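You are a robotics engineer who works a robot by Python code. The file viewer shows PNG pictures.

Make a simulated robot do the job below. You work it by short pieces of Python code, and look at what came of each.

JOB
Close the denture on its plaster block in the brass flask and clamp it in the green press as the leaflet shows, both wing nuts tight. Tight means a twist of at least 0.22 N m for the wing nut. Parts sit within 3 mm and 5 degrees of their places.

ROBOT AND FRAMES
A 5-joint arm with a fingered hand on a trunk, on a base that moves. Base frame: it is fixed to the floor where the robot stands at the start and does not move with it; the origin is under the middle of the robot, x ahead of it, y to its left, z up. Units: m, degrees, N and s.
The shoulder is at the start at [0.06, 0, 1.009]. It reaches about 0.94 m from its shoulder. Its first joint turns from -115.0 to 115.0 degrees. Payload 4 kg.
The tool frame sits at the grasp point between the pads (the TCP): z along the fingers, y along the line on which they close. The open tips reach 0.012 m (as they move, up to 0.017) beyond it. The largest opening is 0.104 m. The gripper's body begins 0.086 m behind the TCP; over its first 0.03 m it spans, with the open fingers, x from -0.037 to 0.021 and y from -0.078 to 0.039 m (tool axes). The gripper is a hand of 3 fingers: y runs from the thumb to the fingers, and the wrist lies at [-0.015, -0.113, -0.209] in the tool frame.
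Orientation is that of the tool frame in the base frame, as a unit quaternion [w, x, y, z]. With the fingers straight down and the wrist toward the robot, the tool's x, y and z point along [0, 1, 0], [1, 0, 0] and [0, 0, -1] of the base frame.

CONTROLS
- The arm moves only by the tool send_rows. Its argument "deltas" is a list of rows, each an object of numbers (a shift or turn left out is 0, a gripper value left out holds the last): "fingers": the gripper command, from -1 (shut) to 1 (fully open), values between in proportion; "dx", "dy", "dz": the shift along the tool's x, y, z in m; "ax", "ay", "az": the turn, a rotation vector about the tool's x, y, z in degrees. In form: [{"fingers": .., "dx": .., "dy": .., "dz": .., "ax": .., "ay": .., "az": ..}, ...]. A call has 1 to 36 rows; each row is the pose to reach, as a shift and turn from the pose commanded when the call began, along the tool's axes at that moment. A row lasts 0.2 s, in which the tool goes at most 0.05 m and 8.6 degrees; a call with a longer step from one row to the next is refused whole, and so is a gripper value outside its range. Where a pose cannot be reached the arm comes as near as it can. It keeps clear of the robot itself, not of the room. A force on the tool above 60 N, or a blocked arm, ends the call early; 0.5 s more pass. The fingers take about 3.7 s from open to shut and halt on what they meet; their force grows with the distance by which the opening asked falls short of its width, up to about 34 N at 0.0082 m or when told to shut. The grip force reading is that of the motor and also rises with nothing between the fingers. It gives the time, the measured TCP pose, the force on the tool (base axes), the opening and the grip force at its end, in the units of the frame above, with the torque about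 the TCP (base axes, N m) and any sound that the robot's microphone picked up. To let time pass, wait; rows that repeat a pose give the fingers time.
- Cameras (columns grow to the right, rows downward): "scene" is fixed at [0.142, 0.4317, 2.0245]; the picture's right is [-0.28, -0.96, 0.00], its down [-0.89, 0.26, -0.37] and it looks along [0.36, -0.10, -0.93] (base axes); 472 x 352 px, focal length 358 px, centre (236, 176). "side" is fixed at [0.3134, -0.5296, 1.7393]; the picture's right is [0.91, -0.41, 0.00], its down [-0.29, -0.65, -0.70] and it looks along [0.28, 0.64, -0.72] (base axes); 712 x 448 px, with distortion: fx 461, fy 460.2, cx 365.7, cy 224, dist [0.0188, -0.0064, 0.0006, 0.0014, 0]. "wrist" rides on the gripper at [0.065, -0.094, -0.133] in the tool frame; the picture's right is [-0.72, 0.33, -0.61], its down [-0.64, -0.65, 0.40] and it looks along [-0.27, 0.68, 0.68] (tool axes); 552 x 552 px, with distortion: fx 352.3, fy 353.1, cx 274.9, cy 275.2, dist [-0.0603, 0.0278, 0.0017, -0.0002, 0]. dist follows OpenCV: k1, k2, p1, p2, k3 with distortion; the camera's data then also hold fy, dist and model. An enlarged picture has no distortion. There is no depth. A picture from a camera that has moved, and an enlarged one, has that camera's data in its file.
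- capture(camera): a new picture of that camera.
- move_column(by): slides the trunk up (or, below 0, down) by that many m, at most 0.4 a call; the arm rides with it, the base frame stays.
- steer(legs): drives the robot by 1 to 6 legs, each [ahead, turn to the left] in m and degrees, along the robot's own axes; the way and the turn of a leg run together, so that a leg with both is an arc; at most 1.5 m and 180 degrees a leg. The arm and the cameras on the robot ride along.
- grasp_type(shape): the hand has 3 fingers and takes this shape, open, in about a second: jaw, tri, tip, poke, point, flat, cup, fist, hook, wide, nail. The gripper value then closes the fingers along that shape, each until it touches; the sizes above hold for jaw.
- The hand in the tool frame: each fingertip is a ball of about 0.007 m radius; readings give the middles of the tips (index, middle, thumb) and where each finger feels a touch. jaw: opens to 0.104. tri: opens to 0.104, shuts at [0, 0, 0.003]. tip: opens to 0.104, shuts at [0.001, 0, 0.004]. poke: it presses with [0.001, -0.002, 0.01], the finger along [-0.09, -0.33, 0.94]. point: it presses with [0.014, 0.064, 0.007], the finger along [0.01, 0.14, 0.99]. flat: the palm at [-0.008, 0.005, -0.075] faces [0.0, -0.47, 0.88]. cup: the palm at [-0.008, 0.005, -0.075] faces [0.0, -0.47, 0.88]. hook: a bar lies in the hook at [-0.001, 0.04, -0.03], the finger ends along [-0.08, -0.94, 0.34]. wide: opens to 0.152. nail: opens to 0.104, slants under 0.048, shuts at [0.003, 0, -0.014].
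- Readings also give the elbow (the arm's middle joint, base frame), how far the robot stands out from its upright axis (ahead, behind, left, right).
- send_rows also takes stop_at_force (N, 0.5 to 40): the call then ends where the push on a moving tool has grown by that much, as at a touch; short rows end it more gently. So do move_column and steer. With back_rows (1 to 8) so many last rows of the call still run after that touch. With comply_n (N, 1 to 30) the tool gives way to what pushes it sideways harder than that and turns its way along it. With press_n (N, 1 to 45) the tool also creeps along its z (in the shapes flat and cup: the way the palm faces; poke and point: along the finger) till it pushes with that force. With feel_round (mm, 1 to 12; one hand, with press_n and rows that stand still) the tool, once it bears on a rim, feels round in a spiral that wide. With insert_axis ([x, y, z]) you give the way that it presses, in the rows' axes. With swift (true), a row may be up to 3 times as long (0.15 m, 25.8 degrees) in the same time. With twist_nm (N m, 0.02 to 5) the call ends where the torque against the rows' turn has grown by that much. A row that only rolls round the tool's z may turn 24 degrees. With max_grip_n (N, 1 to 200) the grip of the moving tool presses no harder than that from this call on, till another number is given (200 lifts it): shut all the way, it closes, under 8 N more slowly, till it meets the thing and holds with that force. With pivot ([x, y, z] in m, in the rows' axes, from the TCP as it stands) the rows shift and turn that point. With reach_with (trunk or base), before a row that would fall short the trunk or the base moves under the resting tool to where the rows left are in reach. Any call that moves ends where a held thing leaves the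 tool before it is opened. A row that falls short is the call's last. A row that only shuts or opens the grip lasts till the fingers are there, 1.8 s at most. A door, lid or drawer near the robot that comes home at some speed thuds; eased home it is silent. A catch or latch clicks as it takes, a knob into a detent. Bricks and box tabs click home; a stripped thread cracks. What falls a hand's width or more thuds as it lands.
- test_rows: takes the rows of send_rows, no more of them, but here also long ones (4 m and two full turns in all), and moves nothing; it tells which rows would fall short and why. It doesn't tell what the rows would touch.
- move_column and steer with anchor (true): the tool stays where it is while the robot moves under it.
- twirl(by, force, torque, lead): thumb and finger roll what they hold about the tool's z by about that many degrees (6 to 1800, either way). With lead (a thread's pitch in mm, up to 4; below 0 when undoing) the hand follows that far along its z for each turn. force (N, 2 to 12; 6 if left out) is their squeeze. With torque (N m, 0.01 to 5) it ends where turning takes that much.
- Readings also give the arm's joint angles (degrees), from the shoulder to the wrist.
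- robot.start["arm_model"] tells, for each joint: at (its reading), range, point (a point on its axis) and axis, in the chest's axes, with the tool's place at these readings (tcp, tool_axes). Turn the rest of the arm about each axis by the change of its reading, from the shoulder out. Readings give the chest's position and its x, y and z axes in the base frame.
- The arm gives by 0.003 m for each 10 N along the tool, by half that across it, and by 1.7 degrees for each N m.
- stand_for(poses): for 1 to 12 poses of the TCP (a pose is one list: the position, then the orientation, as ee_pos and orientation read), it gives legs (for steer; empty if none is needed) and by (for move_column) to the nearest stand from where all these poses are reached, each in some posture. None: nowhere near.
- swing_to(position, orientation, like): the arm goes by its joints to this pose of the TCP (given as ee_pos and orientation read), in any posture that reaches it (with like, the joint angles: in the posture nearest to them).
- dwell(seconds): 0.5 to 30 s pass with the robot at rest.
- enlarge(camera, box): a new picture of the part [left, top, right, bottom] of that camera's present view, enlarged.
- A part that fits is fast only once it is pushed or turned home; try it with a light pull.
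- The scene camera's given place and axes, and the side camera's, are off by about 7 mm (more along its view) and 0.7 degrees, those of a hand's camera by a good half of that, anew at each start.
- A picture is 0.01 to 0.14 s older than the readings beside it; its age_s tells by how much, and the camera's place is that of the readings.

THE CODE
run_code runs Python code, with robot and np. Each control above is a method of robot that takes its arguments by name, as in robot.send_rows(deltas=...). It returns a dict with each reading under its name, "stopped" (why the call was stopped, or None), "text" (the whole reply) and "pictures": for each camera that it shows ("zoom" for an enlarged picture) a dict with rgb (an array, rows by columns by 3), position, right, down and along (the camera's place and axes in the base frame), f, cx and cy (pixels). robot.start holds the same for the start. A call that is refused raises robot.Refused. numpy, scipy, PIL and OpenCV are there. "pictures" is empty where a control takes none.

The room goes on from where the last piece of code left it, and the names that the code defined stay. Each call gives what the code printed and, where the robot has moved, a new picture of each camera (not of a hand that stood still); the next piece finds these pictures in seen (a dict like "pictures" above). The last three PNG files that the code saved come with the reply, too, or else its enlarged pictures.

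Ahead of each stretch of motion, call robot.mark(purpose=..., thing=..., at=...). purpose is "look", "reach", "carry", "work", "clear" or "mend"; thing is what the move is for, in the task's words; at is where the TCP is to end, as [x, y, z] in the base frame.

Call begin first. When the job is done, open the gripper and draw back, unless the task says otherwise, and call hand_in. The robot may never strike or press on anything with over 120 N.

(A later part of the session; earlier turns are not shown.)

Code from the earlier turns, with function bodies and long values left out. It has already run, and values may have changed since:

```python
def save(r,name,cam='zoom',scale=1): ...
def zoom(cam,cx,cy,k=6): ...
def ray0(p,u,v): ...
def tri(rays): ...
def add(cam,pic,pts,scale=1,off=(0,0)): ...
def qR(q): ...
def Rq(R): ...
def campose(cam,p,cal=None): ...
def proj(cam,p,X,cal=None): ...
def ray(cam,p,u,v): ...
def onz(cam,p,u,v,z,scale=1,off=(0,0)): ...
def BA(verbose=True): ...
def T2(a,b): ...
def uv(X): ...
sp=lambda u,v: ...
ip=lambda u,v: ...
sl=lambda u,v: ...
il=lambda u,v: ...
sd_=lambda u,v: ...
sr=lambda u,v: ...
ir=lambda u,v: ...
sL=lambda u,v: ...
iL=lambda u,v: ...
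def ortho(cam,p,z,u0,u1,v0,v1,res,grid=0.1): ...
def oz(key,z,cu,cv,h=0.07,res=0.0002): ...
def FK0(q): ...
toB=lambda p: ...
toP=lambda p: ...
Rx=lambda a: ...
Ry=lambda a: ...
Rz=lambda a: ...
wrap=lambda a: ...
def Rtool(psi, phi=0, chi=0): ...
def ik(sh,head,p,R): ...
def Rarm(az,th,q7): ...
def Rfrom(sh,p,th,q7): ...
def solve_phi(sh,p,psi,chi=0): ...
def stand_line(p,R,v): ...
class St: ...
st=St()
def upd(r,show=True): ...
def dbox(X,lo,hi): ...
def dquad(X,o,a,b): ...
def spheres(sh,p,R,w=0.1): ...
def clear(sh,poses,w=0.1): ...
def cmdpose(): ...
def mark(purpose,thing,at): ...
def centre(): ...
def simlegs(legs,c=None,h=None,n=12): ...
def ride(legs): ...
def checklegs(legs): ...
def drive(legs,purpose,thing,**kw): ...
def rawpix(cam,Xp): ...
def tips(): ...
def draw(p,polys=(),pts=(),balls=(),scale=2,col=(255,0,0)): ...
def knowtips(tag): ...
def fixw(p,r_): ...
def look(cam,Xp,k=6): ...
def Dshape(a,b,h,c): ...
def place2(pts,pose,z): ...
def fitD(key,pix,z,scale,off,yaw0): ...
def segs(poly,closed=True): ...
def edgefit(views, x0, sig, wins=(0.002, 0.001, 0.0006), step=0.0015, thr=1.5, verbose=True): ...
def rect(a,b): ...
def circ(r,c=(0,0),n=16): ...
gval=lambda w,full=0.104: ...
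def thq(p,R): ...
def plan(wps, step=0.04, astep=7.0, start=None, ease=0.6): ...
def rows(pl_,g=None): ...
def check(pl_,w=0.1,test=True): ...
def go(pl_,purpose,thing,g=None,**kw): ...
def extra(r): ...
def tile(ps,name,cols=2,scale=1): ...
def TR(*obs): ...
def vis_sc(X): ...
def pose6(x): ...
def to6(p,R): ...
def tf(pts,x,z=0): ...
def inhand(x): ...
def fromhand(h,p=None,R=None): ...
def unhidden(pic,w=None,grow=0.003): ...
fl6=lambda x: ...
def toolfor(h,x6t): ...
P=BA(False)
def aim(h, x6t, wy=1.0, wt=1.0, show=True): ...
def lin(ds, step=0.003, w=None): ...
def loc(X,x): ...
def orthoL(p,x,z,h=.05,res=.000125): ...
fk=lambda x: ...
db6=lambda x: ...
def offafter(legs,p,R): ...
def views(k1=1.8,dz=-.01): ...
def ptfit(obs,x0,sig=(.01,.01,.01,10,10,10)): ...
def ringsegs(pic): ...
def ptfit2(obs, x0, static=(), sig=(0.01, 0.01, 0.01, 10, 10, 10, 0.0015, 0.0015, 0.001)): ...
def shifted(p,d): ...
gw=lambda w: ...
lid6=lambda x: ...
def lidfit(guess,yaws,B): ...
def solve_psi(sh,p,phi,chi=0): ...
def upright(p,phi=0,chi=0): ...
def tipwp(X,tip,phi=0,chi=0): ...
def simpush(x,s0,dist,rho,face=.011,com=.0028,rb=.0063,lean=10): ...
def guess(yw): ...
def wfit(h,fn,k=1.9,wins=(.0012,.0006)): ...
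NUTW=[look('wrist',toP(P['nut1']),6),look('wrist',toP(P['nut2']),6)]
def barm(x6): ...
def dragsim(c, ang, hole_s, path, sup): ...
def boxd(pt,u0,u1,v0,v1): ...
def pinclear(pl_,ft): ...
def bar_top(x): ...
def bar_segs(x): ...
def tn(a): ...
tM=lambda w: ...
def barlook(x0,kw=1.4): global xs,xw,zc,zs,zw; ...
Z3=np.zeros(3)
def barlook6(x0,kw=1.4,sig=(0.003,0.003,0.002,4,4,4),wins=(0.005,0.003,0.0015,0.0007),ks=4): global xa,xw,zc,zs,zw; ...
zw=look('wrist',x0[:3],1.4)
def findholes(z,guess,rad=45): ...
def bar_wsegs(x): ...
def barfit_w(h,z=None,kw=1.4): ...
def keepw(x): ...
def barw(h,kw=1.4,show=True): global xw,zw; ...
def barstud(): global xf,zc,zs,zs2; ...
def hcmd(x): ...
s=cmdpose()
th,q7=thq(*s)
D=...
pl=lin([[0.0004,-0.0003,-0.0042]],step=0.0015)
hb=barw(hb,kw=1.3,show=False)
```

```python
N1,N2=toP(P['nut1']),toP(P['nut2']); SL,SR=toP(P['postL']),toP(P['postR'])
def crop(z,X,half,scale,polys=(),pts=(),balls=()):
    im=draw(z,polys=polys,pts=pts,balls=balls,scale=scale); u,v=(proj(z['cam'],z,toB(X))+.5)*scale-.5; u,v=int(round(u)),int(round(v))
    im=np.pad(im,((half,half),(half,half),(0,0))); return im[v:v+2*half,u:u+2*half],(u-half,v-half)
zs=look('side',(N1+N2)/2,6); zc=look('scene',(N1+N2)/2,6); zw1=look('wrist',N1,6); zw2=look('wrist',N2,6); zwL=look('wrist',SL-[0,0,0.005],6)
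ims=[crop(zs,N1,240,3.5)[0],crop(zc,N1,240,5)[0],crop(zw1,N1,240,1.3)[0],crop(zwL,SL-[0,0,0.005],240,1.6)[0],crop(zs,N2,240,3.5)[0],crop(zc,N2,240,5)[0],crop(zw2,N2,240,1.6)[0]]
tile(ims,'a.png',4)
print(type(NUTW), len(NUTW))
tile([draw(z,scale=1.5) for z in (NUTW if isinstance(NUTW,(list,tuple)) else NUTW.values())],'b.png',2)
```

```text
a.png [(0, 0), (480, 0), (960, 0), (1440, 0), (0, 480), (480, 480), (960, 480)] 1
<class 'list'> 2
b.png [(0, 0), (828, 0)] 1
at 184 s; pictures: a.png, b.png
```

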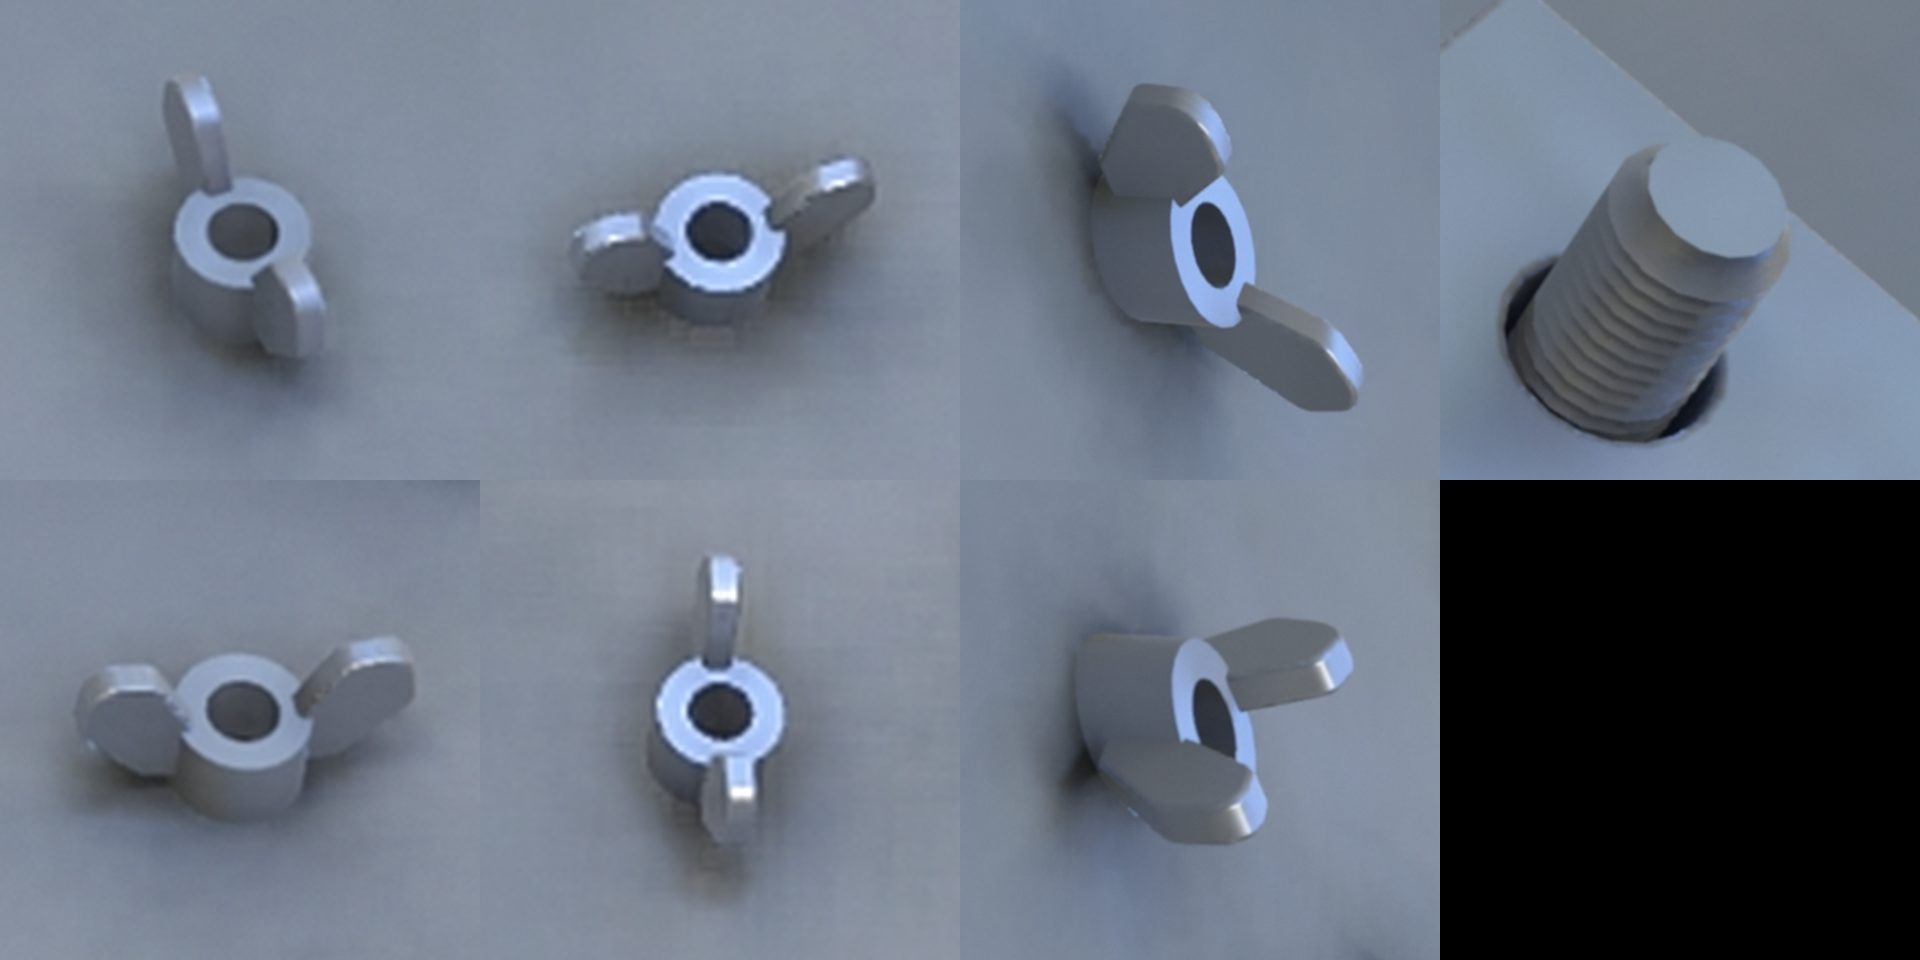

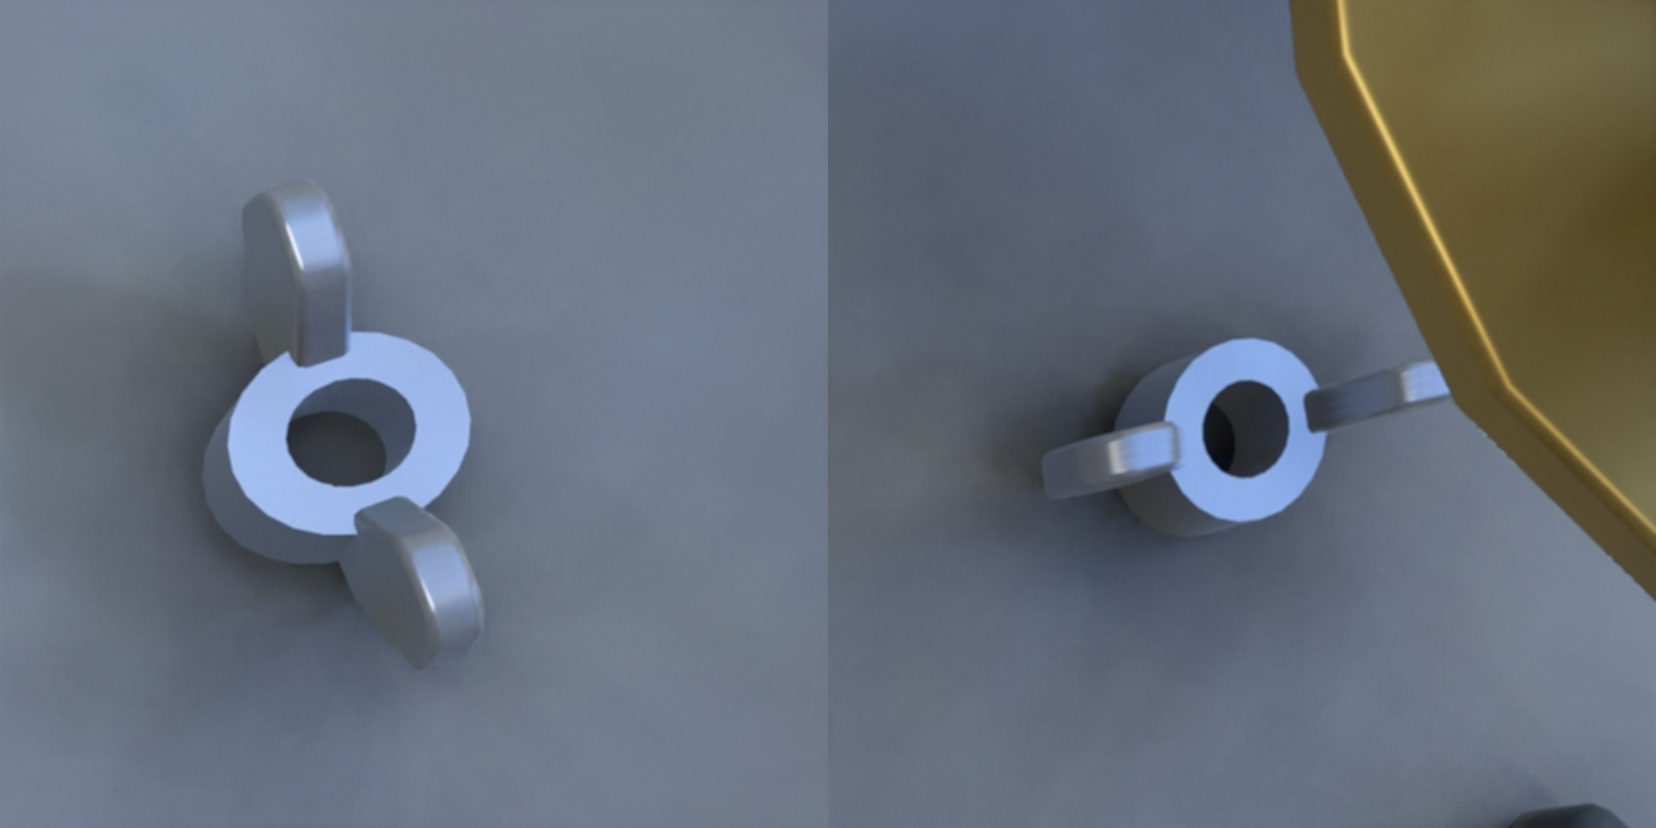

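```python
def ray(z,u,v):
    o,R=campose(z['cam'],z); X=onz(z['cam'],z,u,v,0.8); return toP(o),toP(X)-toP(o)
def crop2pix(z,X,half,scale,org,uv):
    _,off=crop(z,X,half,scale); return ((uv[0]-org[0]+off[0]+.5)/scale-.5,(uv[1]-org[1]+off[1]+.5)/scale-.5)
def wingpts(z,X,scale,org,hub,ang,pts):
    c=toP(onz(z['cam'],z,*crop2pix(z,X,240,scale,org,hub),0.8104)); t,n=tn(ang); out=[]
    for uv in pts:
        o,d=ray(z,*crop2pix(z,X,240,scale,org,uv)); sg=np.sign((o-c)@n); k=((c+n*sg*0.0017-o)@n)/(d@n); Q=o+k*d-c
        out.append((round(Q@t*1000,1),round(Q[2]*1000+10,1)))
    return c.round(4),out
print(wingpts(zs,N2,3.5,(0,480),(243,712),50,[(300,712),(345,660),(395,650),(413,665),(413,692),(350,750),(310,757),(185,728),(150,690),(105,683),(82,700),(80,728),(130,772),(170,774)]))
print(wingpts(zw1,N1,1.3,(960,0),(1213,245),147,[(1238,305),(1320,345),(1352,392),(1345,410),(1305,410),(1192,325),(1180,205),(1218,178),(1210,130),(1175,98),(1135,88),(1102,160),(1115,193)]))
```

```text
Traceback (most recent call last):
  File "code105", line 11, in <module>
    print(wingpts(zs,N2,3.5,(0,480),(243,712),50,[(300,712),(345,660),(395,650),(413,665),(413,692),(350,750),(310,757),(185,728),(150,690),(105,683),(82,700),(80,728),(130,772),(170,774)]))
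          ~~~~~~~^^^^^^^^^^^^^^^^^^^^^^^^^^^^^^^^^^^^^^^^^^^^^^^^^^^^^^^^^^^^^^^^^^^^^^^^^^^^^^^^^^^^^^^^^^^^^^^^^^^^^^^^^^^^^^^^^^^^^^^^^^^^^^^^^^^^^^^^^^^^^^^^^^^^^^^^^^^^^^^^^^^^^^^^^^^^
  File "code105", line 6, in wingpts
    c=toP(onz(z['cam'],z,*crop2pix(z,X,240,scale,org,hub),0.8104)); t,n=tn(ang); out=[]
          ~~~^^^^^^^^^^^^^^^^^^^^^^^^^^^^^^^^^^^^^^^^^^^^^^^^^^^^
  File "code5", line 27, in onz
    o,d=ray(cam,p,(u+.5)/scale-.5-off[0],(v+.5)/scale-.5-off[1]); return o+d*(z-o[2])/d[2]
        ~~~^^^^^^^^^^^^^^^^^^^^^^^^^^^^^^^^^^^^^^^^^^^^^^^^^^^^^
TypeError: ray() takes 3 positional arguments but 4 were given
at 184 s; pictures: none, as the robot has not moved
```

```python
def ray(cam,p,u,v):
    o,R=campose(cam,p); d=R@np.array([(u-p['cx'])/p['f'],(v-p['cy'])/p.get('fy',p['f']),1]); return o,d/np.linalg.norm(d)
def rayP(z,u,v):
    o,d=ray(z['cam'],z,u,v); return toP(o),toP(o+d)-toP(o)
def wingpts(z,X,scale,org,hub,ang,pts):
    c=toP(onz(z['cam'],z,*crop2pix(z,X,240,scale,org,hub),0.8104)); t,n=tn(ang); out=[]
    for uv in pts:
        o,d=rayP(z,*crop2pix(z,X,240,scale,org,uv)); sg=np.sign((o-c)@n); k=((c+n*sg*0.0017-o)@n)/(d@n); Q=o+k*d-c
        out.append((float(round(Q@t*1000,1)),float(round(Q[2]*1000+10,1))))
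    return c.round(4),out
print(wingpts(zs,N2,3.5,(0,480),(243,712),50,[(300,712),(345,660),(395,650),(413,665),(413,692),(350,750),(310,757),(185,728),(150,690),(105,683),(82,700),(80,728),(130,772),(170,774)]))
print(wingpts(zw1,N1,1.3,(960,0),(1213,245),147,[(1238,305),(1320,345),(1352,392),(1345,410),(1305,410),(1192,325),(1180,205),(1218,178),(1210,130),(1175,98),(1135,88),(1102,160),(1115,193)]))
```

```text
(array([0.3292, 0.0648, 0.8104]), [(6.2, 11.1), (10.6, 20.5), (16.4, 21.3), (18.9, 17.8), (19.5, 12.4), (13.1, 2.1), (8.4, 1.7), (-7.3, 10.7), (-12.2, 19.2), (-17.7, 21.7), (-20.2, 18.9), (-20.0, 13.3), (-13.2, 3.2), (-8.3, 1.8)])
(array([0.2352, 0.0287, 0.8104]), [(-5.9, 10.9), (-9.9, 19.4), (-15.1, 20.6), (-17.3, 18.6), (-17.8, 13.2), (-8.8, 3.1), (5.8, 9.5), (9.3, 16.5), (14.9, 18.5), (18.7, 15.8), (19.8, 11.0), (10.9, 1.4), (6.9, 1.0)])
at 184 s; pictures: none, as the robot has not moved
```

```python
WO=np.array([(6,10.3),(10.5,19.3),(16,20.8),(19,17.8),(19.3,12.4),(12.5,2.2),(8,1.6)])/1000-[0,0.010]
def nut_polys(x,cam=None):
    out=[tf(circ(0.008,n=24),x,0.0),tf(circ(0.00425,n=16),x,0.0)]
    for s in(1,-1):
        for y in(0.0017,-0.0017): out.append(tf(np.c_[s*WO[:,0],np.full(len(WO),y),WO[:,1]],x))
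    return out
def nut_segfn(pic,x0):
    o=toP(campose(pic['cam'],pic)[0]); p_,R_=pose6(x0); sy=np.sign((o-p_)@R_[:,1])
    def f(x):
        q=nut_polys(x); S=list(segs(q[0]))+list(segs(q[1]))
        for s in(1,-1):
            S+=list(segs(tf(np.c_[s*WO[:,0],np.full(len(WO),sy*0.0017),WO[:,1]],x),closed=False))[:-1]
            S+=list(segs(tf(np.c_[s*WO[:4,0],np.full(4,-sy*0.0017),WO[:4,1]],x),closed=False))
        return S
    return f
def nutfit(pics,x0,sig=(0.002,0.002,0.00002,0.005,0.005,5),wins=(0.0015,0.001,0.0005),hide=False):
    return edgefit([(z,nut_segfn(z,x0))+((unhidden(z,grow=-0.002),) if hide else ()) for z in pics],x0,sig,wins=wins,step=0.001)
xn1=nutfit([zs,zc],np.r_[N1,0,0,147]); xn2=nutfit([zs,zc],np.r_[N2,0,0,50])
pc,Rc=cmdpose()
p1=lin([[0,0,0.002]],step=0.002); p2=plan([tipwp(pc+[0.002,0,0.02],Z3,0,0),tipwp(pc+[0.025,0.003,0.046],Z3,0,0)],step=0.02,start=p1[1][-1])
pl=(p1[0],p1[1]*2+p2[1])
r=go(pl,'clear','steel bar',g=gw(0.045))
mark('reach','wing nut',N1)
r=upd(robot.grasp_type(shape='tip')); extra(r)
tile([crop(zs,N1,240,3.5,nut_polys(xn1))[0],crop(zc,N1,240,5,nut_polys(xn1))[0],crop(zs,N2,240,3.5,nut_polys(xn2))[0],crop(zc,N2,240,5,nut_polys(xn2))[0]],'a.png',4)
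tile([draw(look('side',st.p,4),balls=tips(),scale=1.4),draw(look('scene',st.p,5),balls=tips(),scale=1.8)],'b.png',2)
```

```text
fit [  0.2328   0.0285   0.8116   0.0002  -0.0001 154.2902] n 318 med mm 0.18
fit [ 0.3296  0.0642  0.8111  0.0002  0.     49.4715] n 307 med mm 0.21
t 186.1 stop None p [0.02   0.0051 0.9405] F [ 0.1 -0.3  0. ] T [0.04 0.01 0.  ] w 0.0451 0.1 q [92.1, -3.8, 0.0, 134.0, 0.0, 12.8, 0.0] sh [ 0.0216 -0.4186  1.0089] head 180.25
   fingertips: [[0.0056, 0.03, 0.004], [-0.011, 0.0299, 0.0042], [0.0003, -0.0314, 0.0026]] | joints allow a turn about the tool's z of: [0.0, 0.0]
t 187.0 stop None p [0.0205 0.0052 0.9404] F [-0.   0.9  0. ] T [ 0.01 -0.03  0.  ] w 0.1031 0.0 q [92.1, -3.8, 0.0, 134.0, 0.0, 12.8, 0.0] sh [ 0.0221 -0.4185  1.0088] head 180.25
   fingertips: [[0.0, 0.0581, 0.0027], [-0.01, -0.0028, -0.0456], [0.0003, -0.0589, 0.0026]]
a.png [(0, 0), (480, 0), (960, 0), (1440, 0)] 1
b.png [(0, 0), (996, 0)] 1
at 187 s; pictures: scene, wrist, side, a.png, b.png
```

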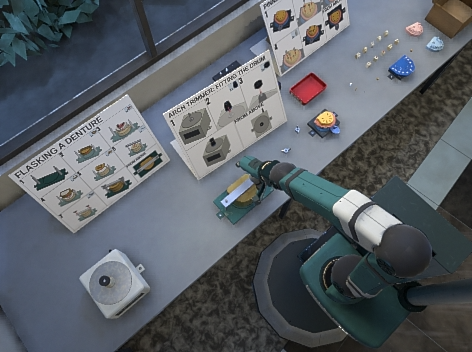

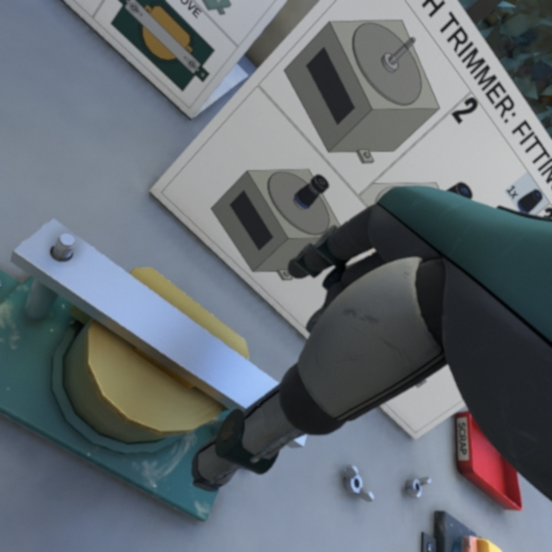

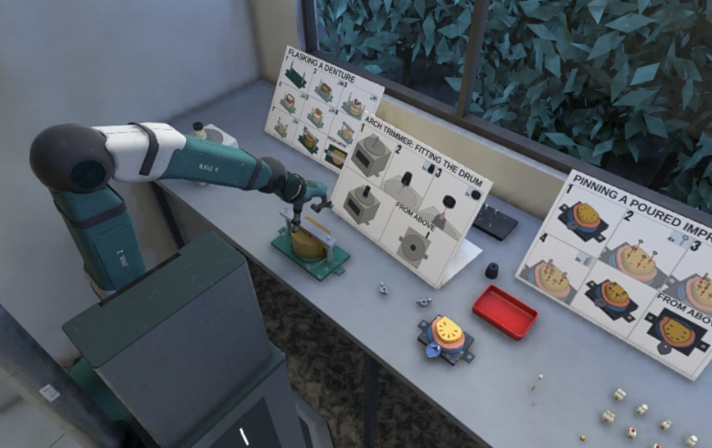

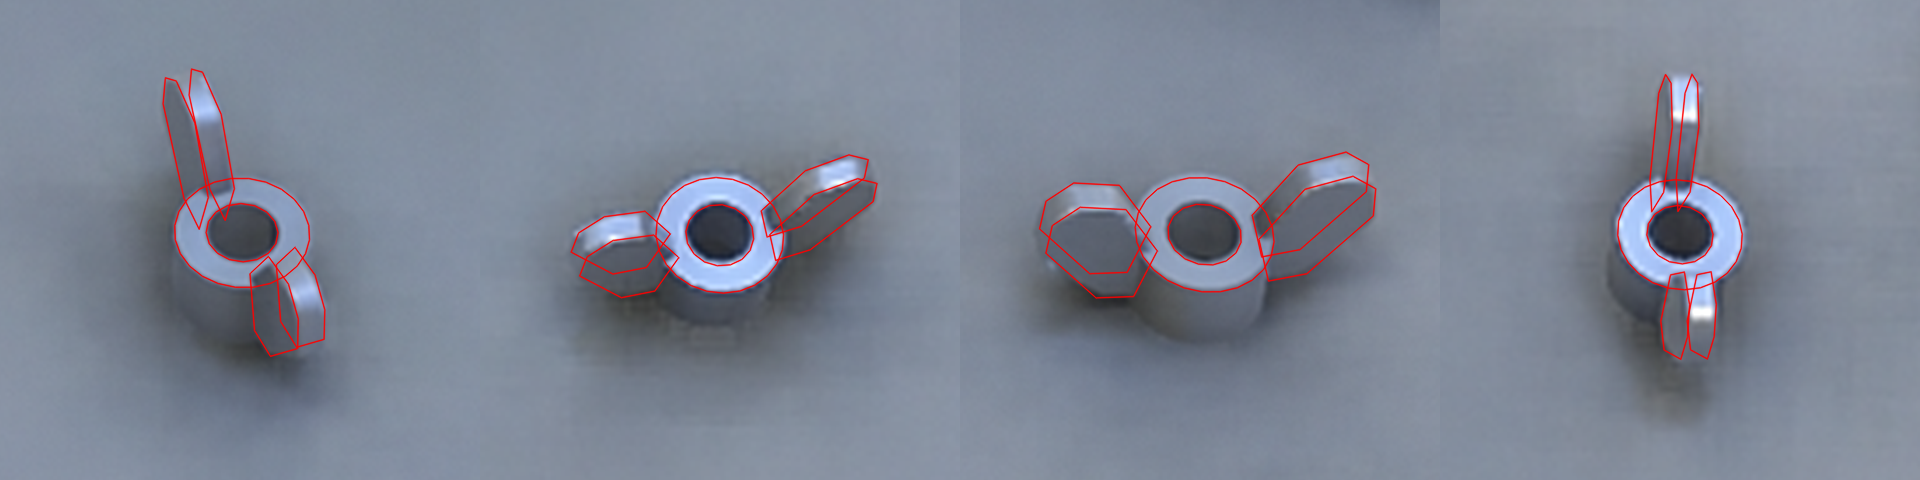

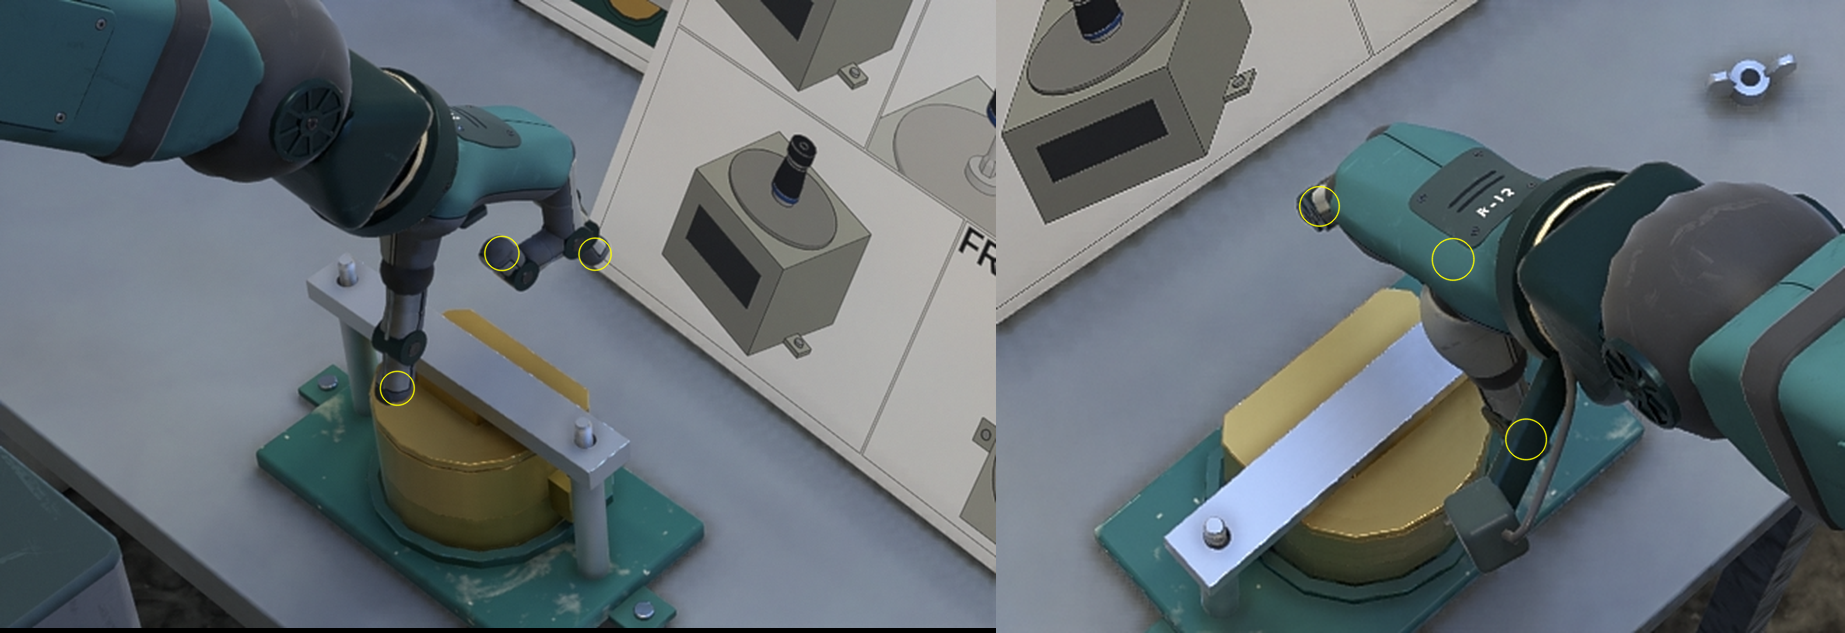

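```python
X=np.array([xn1[0],xn1[1],0.826])
pl=plan([tipwp(np.array([0.13,0.008,0.94]),Z3,0,0),tipwp(X+[-0.015,-0.003,0.045],Z3,0,0),tipwp(X,Z3,0,0)],step=0.026); check(pl,0.08)
r=go(pl,'reach','wing nut',g=gval(0.028))
def nutlook(x0,kw=4,sig=(0.002,0.002,0.00002,0.005,0.005,5),fit=True,pts=()):
    global zs,zc,zw,xnw
    X=np.array(x0[:3]); zs=look('side',X,6); zc=look('scene',X,6); zw=look('wrist',X,kw)
    xnw=nutfit([zw],np.array(x0,float),sig=sig,wins=(0.0025,0.0015,0.0006),hide=True) if fit else np.array(x0,float)
    T_=tips()[[0,2]]
    print('nut in tool mm',(st.R.T@(xnw[:3]-st.p)*1000).round(1),'tips',st.r['fingertips'][0],st.r['fingertips'][2],'cmd',cmdpose()[0])
    tile([draw(zw,polys=nut_polys(xnw),balls=T_,pts=pts,scale=1.16)[:640,:640],crop(zs,X,320,3,nut_polys(x0),balls=T_,pts=pts)[0],crop(zc,X,320,4,nut_polys(x0),balls=T_,pts=pts)[0],
          draw(zw,scale=1.16)[:640,:640],crop(zs,X,320,3)[0],crop(zc,X,320,4)[0]],'a.png',3)
nutlook(xn1)
```

```text
12 rows ok False qmin [ 94.  -4. 126.  -4.  -0.] qmax [117.  21. 134.  13.   0.] {'postR': (0.036, 'thumb'), 'L2': (0.04, 'fing')}
would fall short: row 8, 9, 10, 11, 12 (row 8: joint 1 at its end (1 is at the shoulder); short by 0.015 m and 1.0 degrees; no clear posture reaches the last pose from here; with reach_with the robot looks for a place from which the rows are in reach)
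t 189.1 stop None p [0.1822 0.0153 0.9145] F [0.3 0.1 0.4] T [ 0.    0.05 -0.01] w 0.0253 0.1 q [112.2, 5.4, 0.0, 128.8, 0.0, 8.8, -0.1] sh [ 0.0232 -0.4198  1.0097] head 180.25
   fingertips: [[0.0007, 0.0206, 0.0048], [-0.0092, -0.0036, -0.047], [0.0004, -0.0228, 0.0025]] | out of reach, approached as far as the arm can: row 8 (row 8: joint 1 at its end (1 is at the shoulder); short by 0.017 m and 1.0 degrees) | joints allow a turn about the tool's z of: [0.0, 0.0]
fit [  0.2335   0.0265   0.8116   0.0002  -0.0002 151.6611] n 41 med mm 0.21
nut in tool mm [-43.4  29.6 102.9] tips [0.0007, 0.0206, 0.0048] [0.0004, -0.0228, 0.0025] cmd [0.1807 0.0185 0.9141]
a.png [(0, 0), (640, 0), (1280, 0), (0, 640), (640, 640), (1280, 640)] 1
at 189 s; pictures: scene, wrist, side, a.png
```

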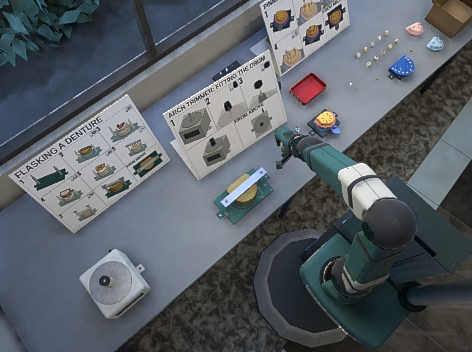

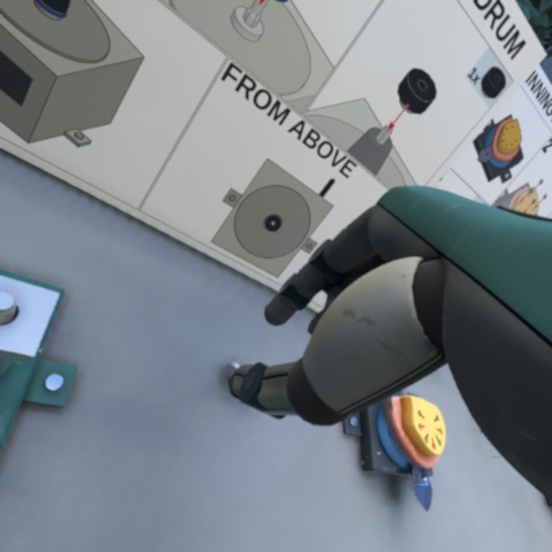

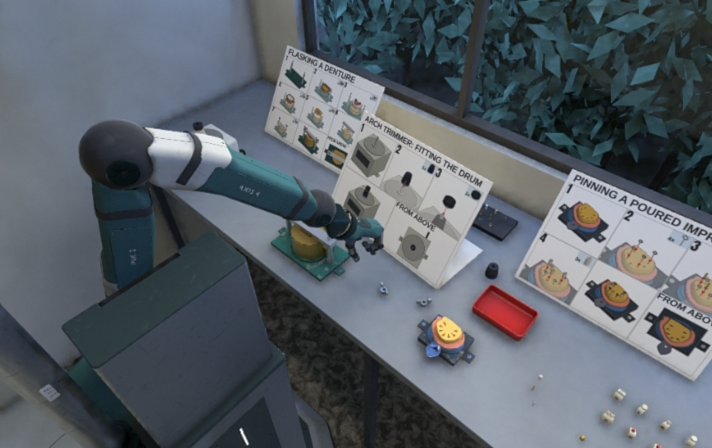

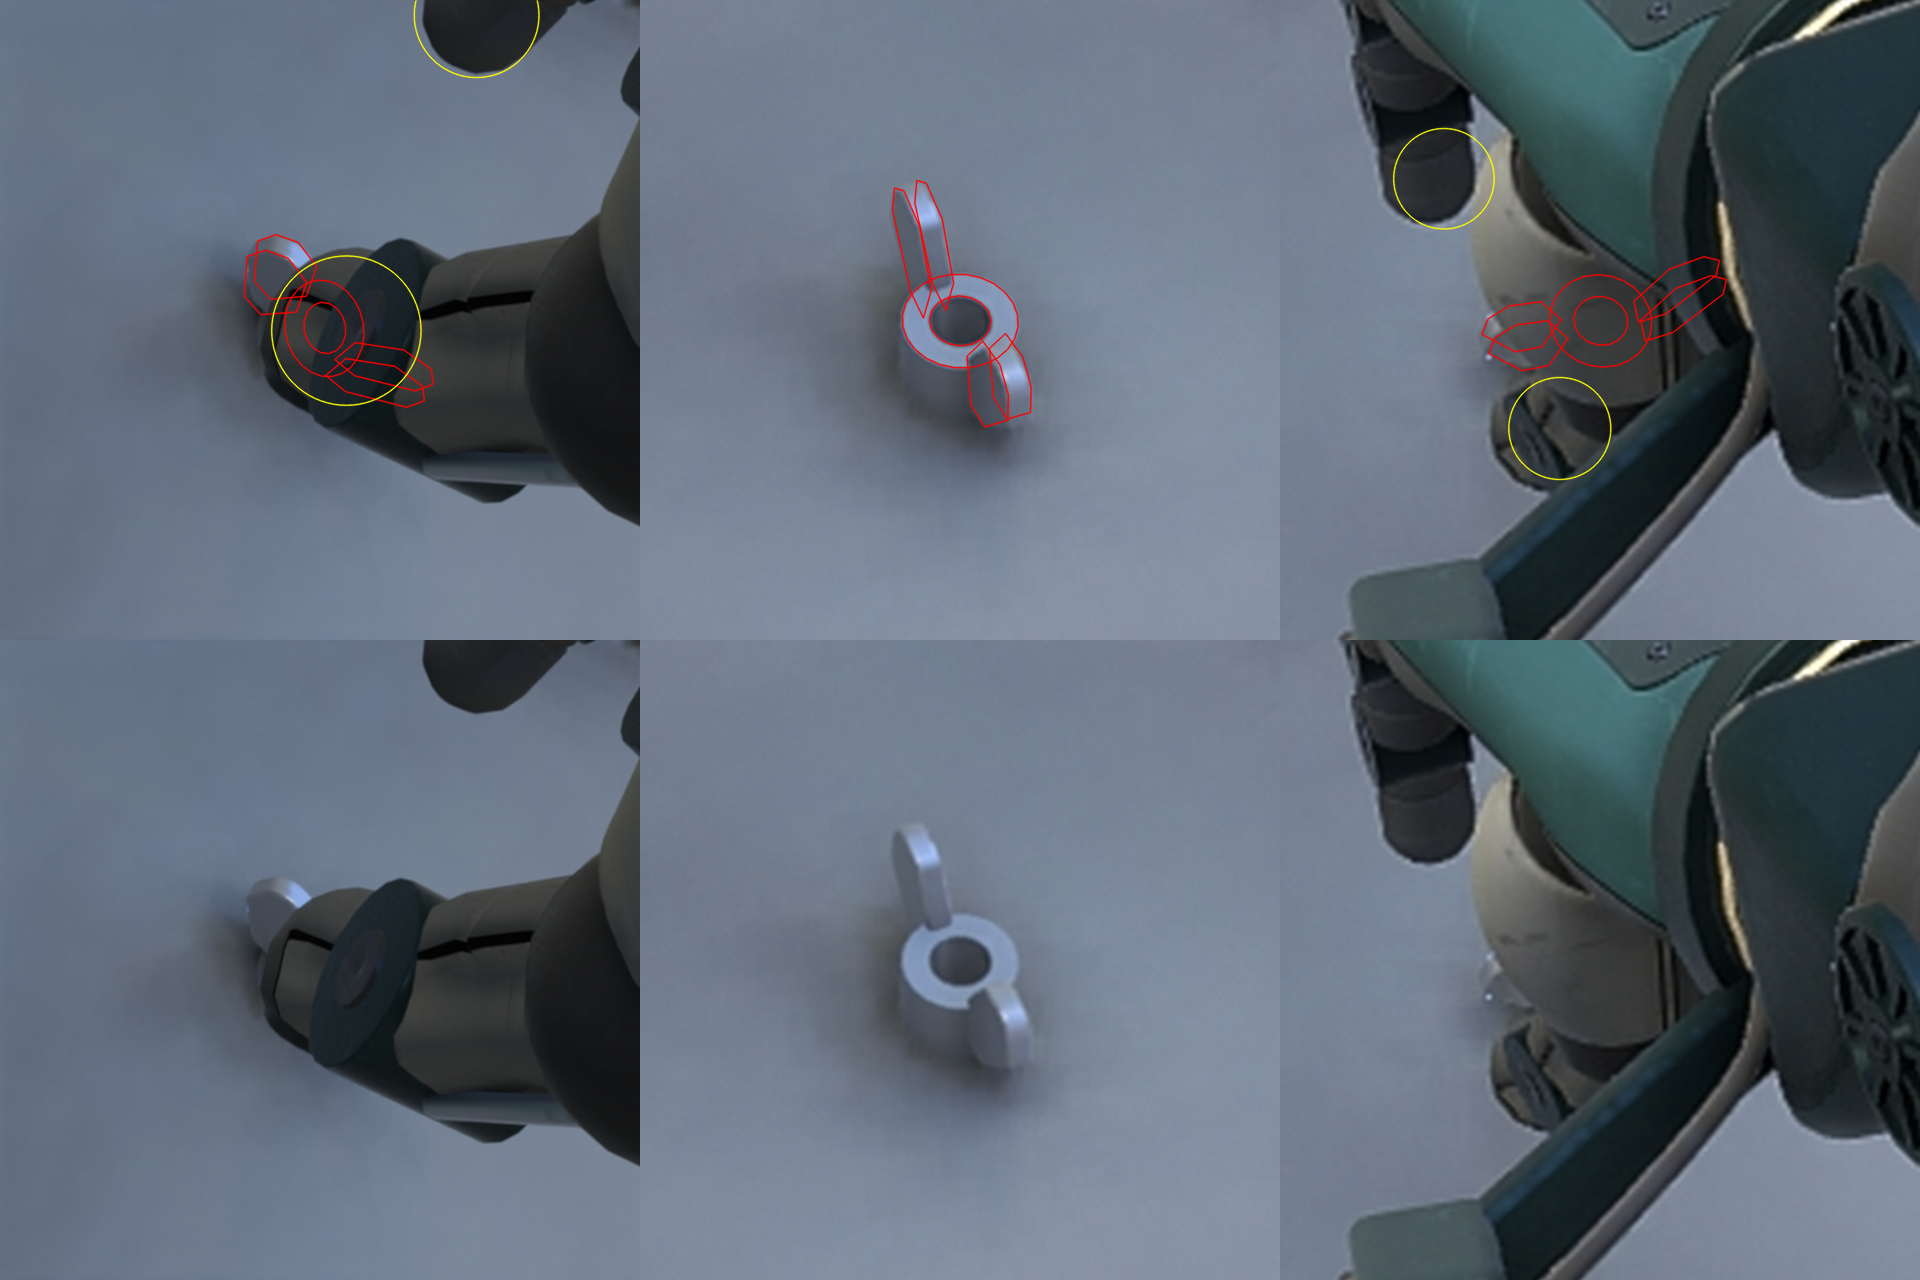

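```python
r=drive([[0,-9]],'reach','wing nut')
def reach_ok(pl_): return 'every row is in reach' in robot.test_rows(deltas=rows(pl_))['text']
X=np.array([xn1[0],xn1[1],0.8215]); tipc=np.array([0.0006,-0.0008,0.0035])
pl=plan([tipwp(X+[0,-0.003,0.035],tipc,0,0),tipwp(X,tipc,0,0)],step=0.03); check(pl,0.03)
if reach_ok(pl):
    r=go(pl,'reach','wing nut',g=gval(0.028))
    nutlook(xn1)
```

```text
end sh [ 0.0239 -0.4104  1.0097] head 171.3 tcp [ 0.249  -0.0055  0.9145] arm {} max v -0.42 leg 0.394 wall 0.933
t 190.0 stop None p [ 0.2494 -0.0051  0.9136] F [ 0.3  0.3 -1.5] T [ 0.    0.   -0.04] w 0.0253 0.1 q [112.2, 5.4, 0.0, 128.8, 0.0, 8.8, 0.0] sh [ 0.0235 -0.4096  1.0088] head 171.13
time: 190.0
5 rows ok False qmin [109.   7. 127.  -5.  -0.] qmax [111.  20. 128.   7.   0.] {}
every row is in reach
t 191.5 stop None p [0.2357 0.0306 0.8254] F [-0.2 -0.2  0. ] T [-0.01 -0.    0.01] w 0.0248 0.0 q [108.6, 20.4, 0.0, 127.1, 0.0, -4.2, -0.2] sh [ 0.0245 -0.4094  1.0091] head 171.18
   fingertips: [[0.0007, 0.0206, 0.0048], [-0.0092, -0.0036, -0.047], [0.0004, -0.0228, 0.0025]] | joints allow a turn about the tool's z of: [0.0, 0.0]
fit [  0.2346   0.0274   0.8116   0.0002  -0.0003 154.5402] n 106 med mm 0.23
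nut in tool mm [-0.4 -3.3 13.8] tips [0.0007, 0.0206, 0.0048] [0.0004, -0.0228, 0.0025] cmd [0.2334 0.0289 0.8248]
a.png [(0, 0), (640, 0), (1280, 0), (0, 640), (640, 640), (1280, 640)] 1
at 191 s; pictures: scene, wrist, side, a.png
```

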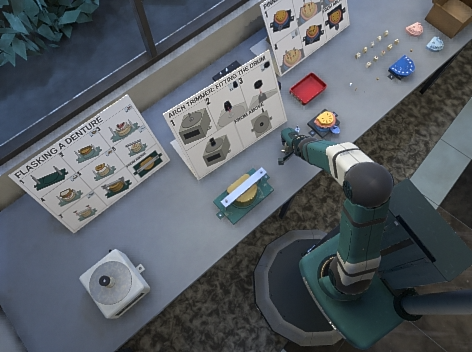

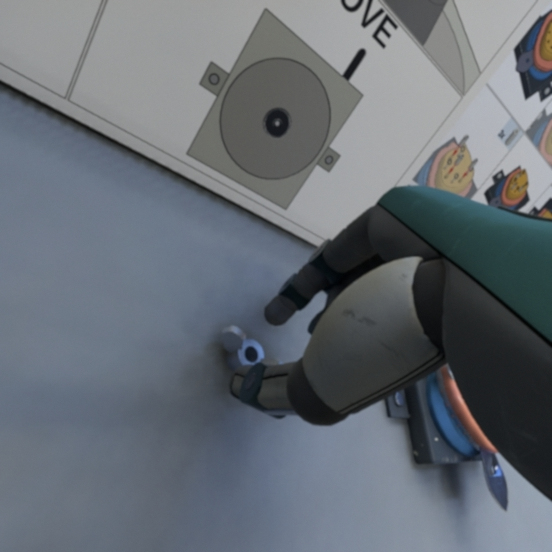

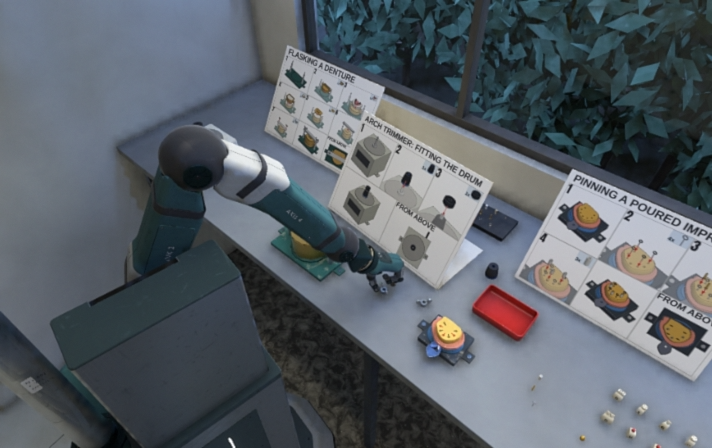

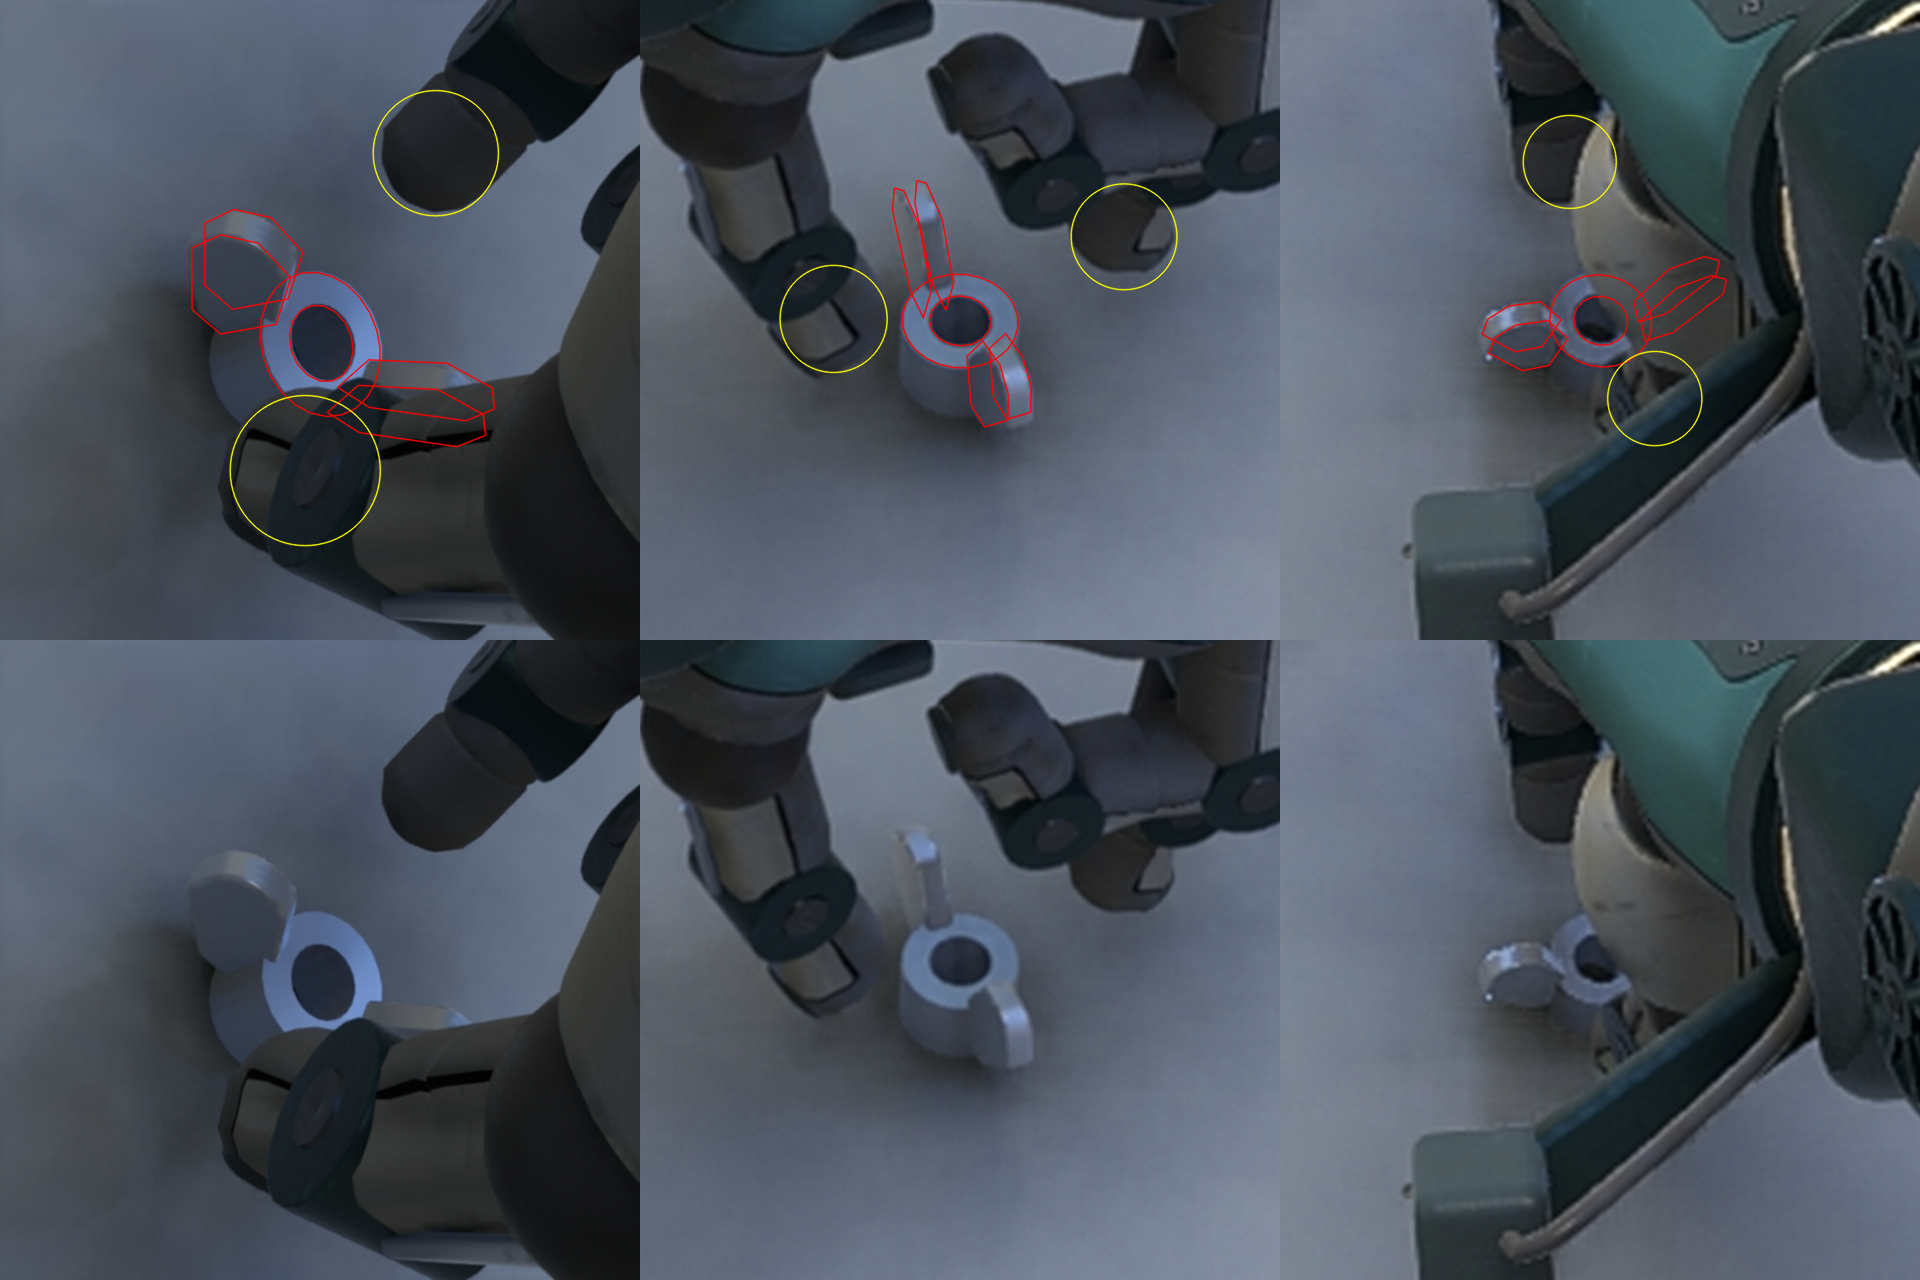

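```python
pc,Rc=cmdpose()
pg=pc+Rc@np.array([-0.0007,-0.0018,0.0122])
pa=plan([tipwp(pg+[0,0,0.006],Z3,0,-1.5),tipwp(pg,Z3,0,-1.5)],step=0.005); na=len(pa[1])
pl=(pa[0],pa[1]+[pa[1][-1]]*4); g=[gval(0.028)]*(na+2)+[-1]*2
if check(pa,0.028):
    r=go(pa,'reach','wing nut',g=gval(0.028))
    mark('reach','wing nut',pg)
    r=upd(robot.send_rows(deltas=[{'fingers':gval(0.028)}]*2+[{'fingers':-1}]*2,press_n=3,max_grip_n=5)); extra(r)
    nutlook(xn1)
```

```text
4 rows ok True qmin [108.  20. 129.  -9.  -0.] qmax [109.  22. 129.  -7.   0.] {'postR': (0.042, 'cam')}
every row is in reach
t 192.5 stop None p [0.2328 0.028  0.8129] F [-0.1 -0.  -0.1] T [ 0.04 -0.01 -0.01] w 0.0248 0.1 q [108.6, 21.7, 0.0, 129.1, 0.0, -9.3, -0.1] sh [ 0.023  -0.4094  1.0088] head 171.18
   fingertips: [[0.0007, 0.0206, 0.0048], [-0.0092, -0.0036, -0.047], [0.0004, -0.0228, 0.0025]] | joints allow a turn about the tool's z of: [0.0, 0.0]
t 194.4 stop None p [0.2334 0.0275 0.8118] F [-0.9 -0.9  2.1] T [-0.06  0.02 -0.01] w 0.0085 4.7 q [108.6, 21.8, 0.0, 129.0, 0.0, -9.3, -0.1] sh [ 0.0234 -0.4103  1.008 ] head 171.18
   mean force: [-0.65, 0.27, 2.48] | fingertips: [[0.0008, 0.0092, 0.0041], [-0.0095, -0.0026, -0.0517], [0.0001, -0.0161, 0.0024]] | touch: [[-0.0008, 0.0045, 0.0044], -, [0.0004, -0.0144, 0.0075]] | joints allow a turn about the tool's z of: [0.0, 0.0]
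fit [  0.2328   0.0267   0.8116   0.0002  -0.0001 153.3791] n 50 med mm 0.26
nut in tool mm [ 0.2 -1.   0.2] tips [0.0008, 0.0092, 0.0041] [0.0001, -0.0161, 0.0024] cmd [0.2327 0.0275 0.8124]
a.png [(0, 0), (640, 0), (1280, 0), (0, 640), (640, 640), (1280, 640)] 1
at 194 s; pictures: scene, wrist, side, a.png
```

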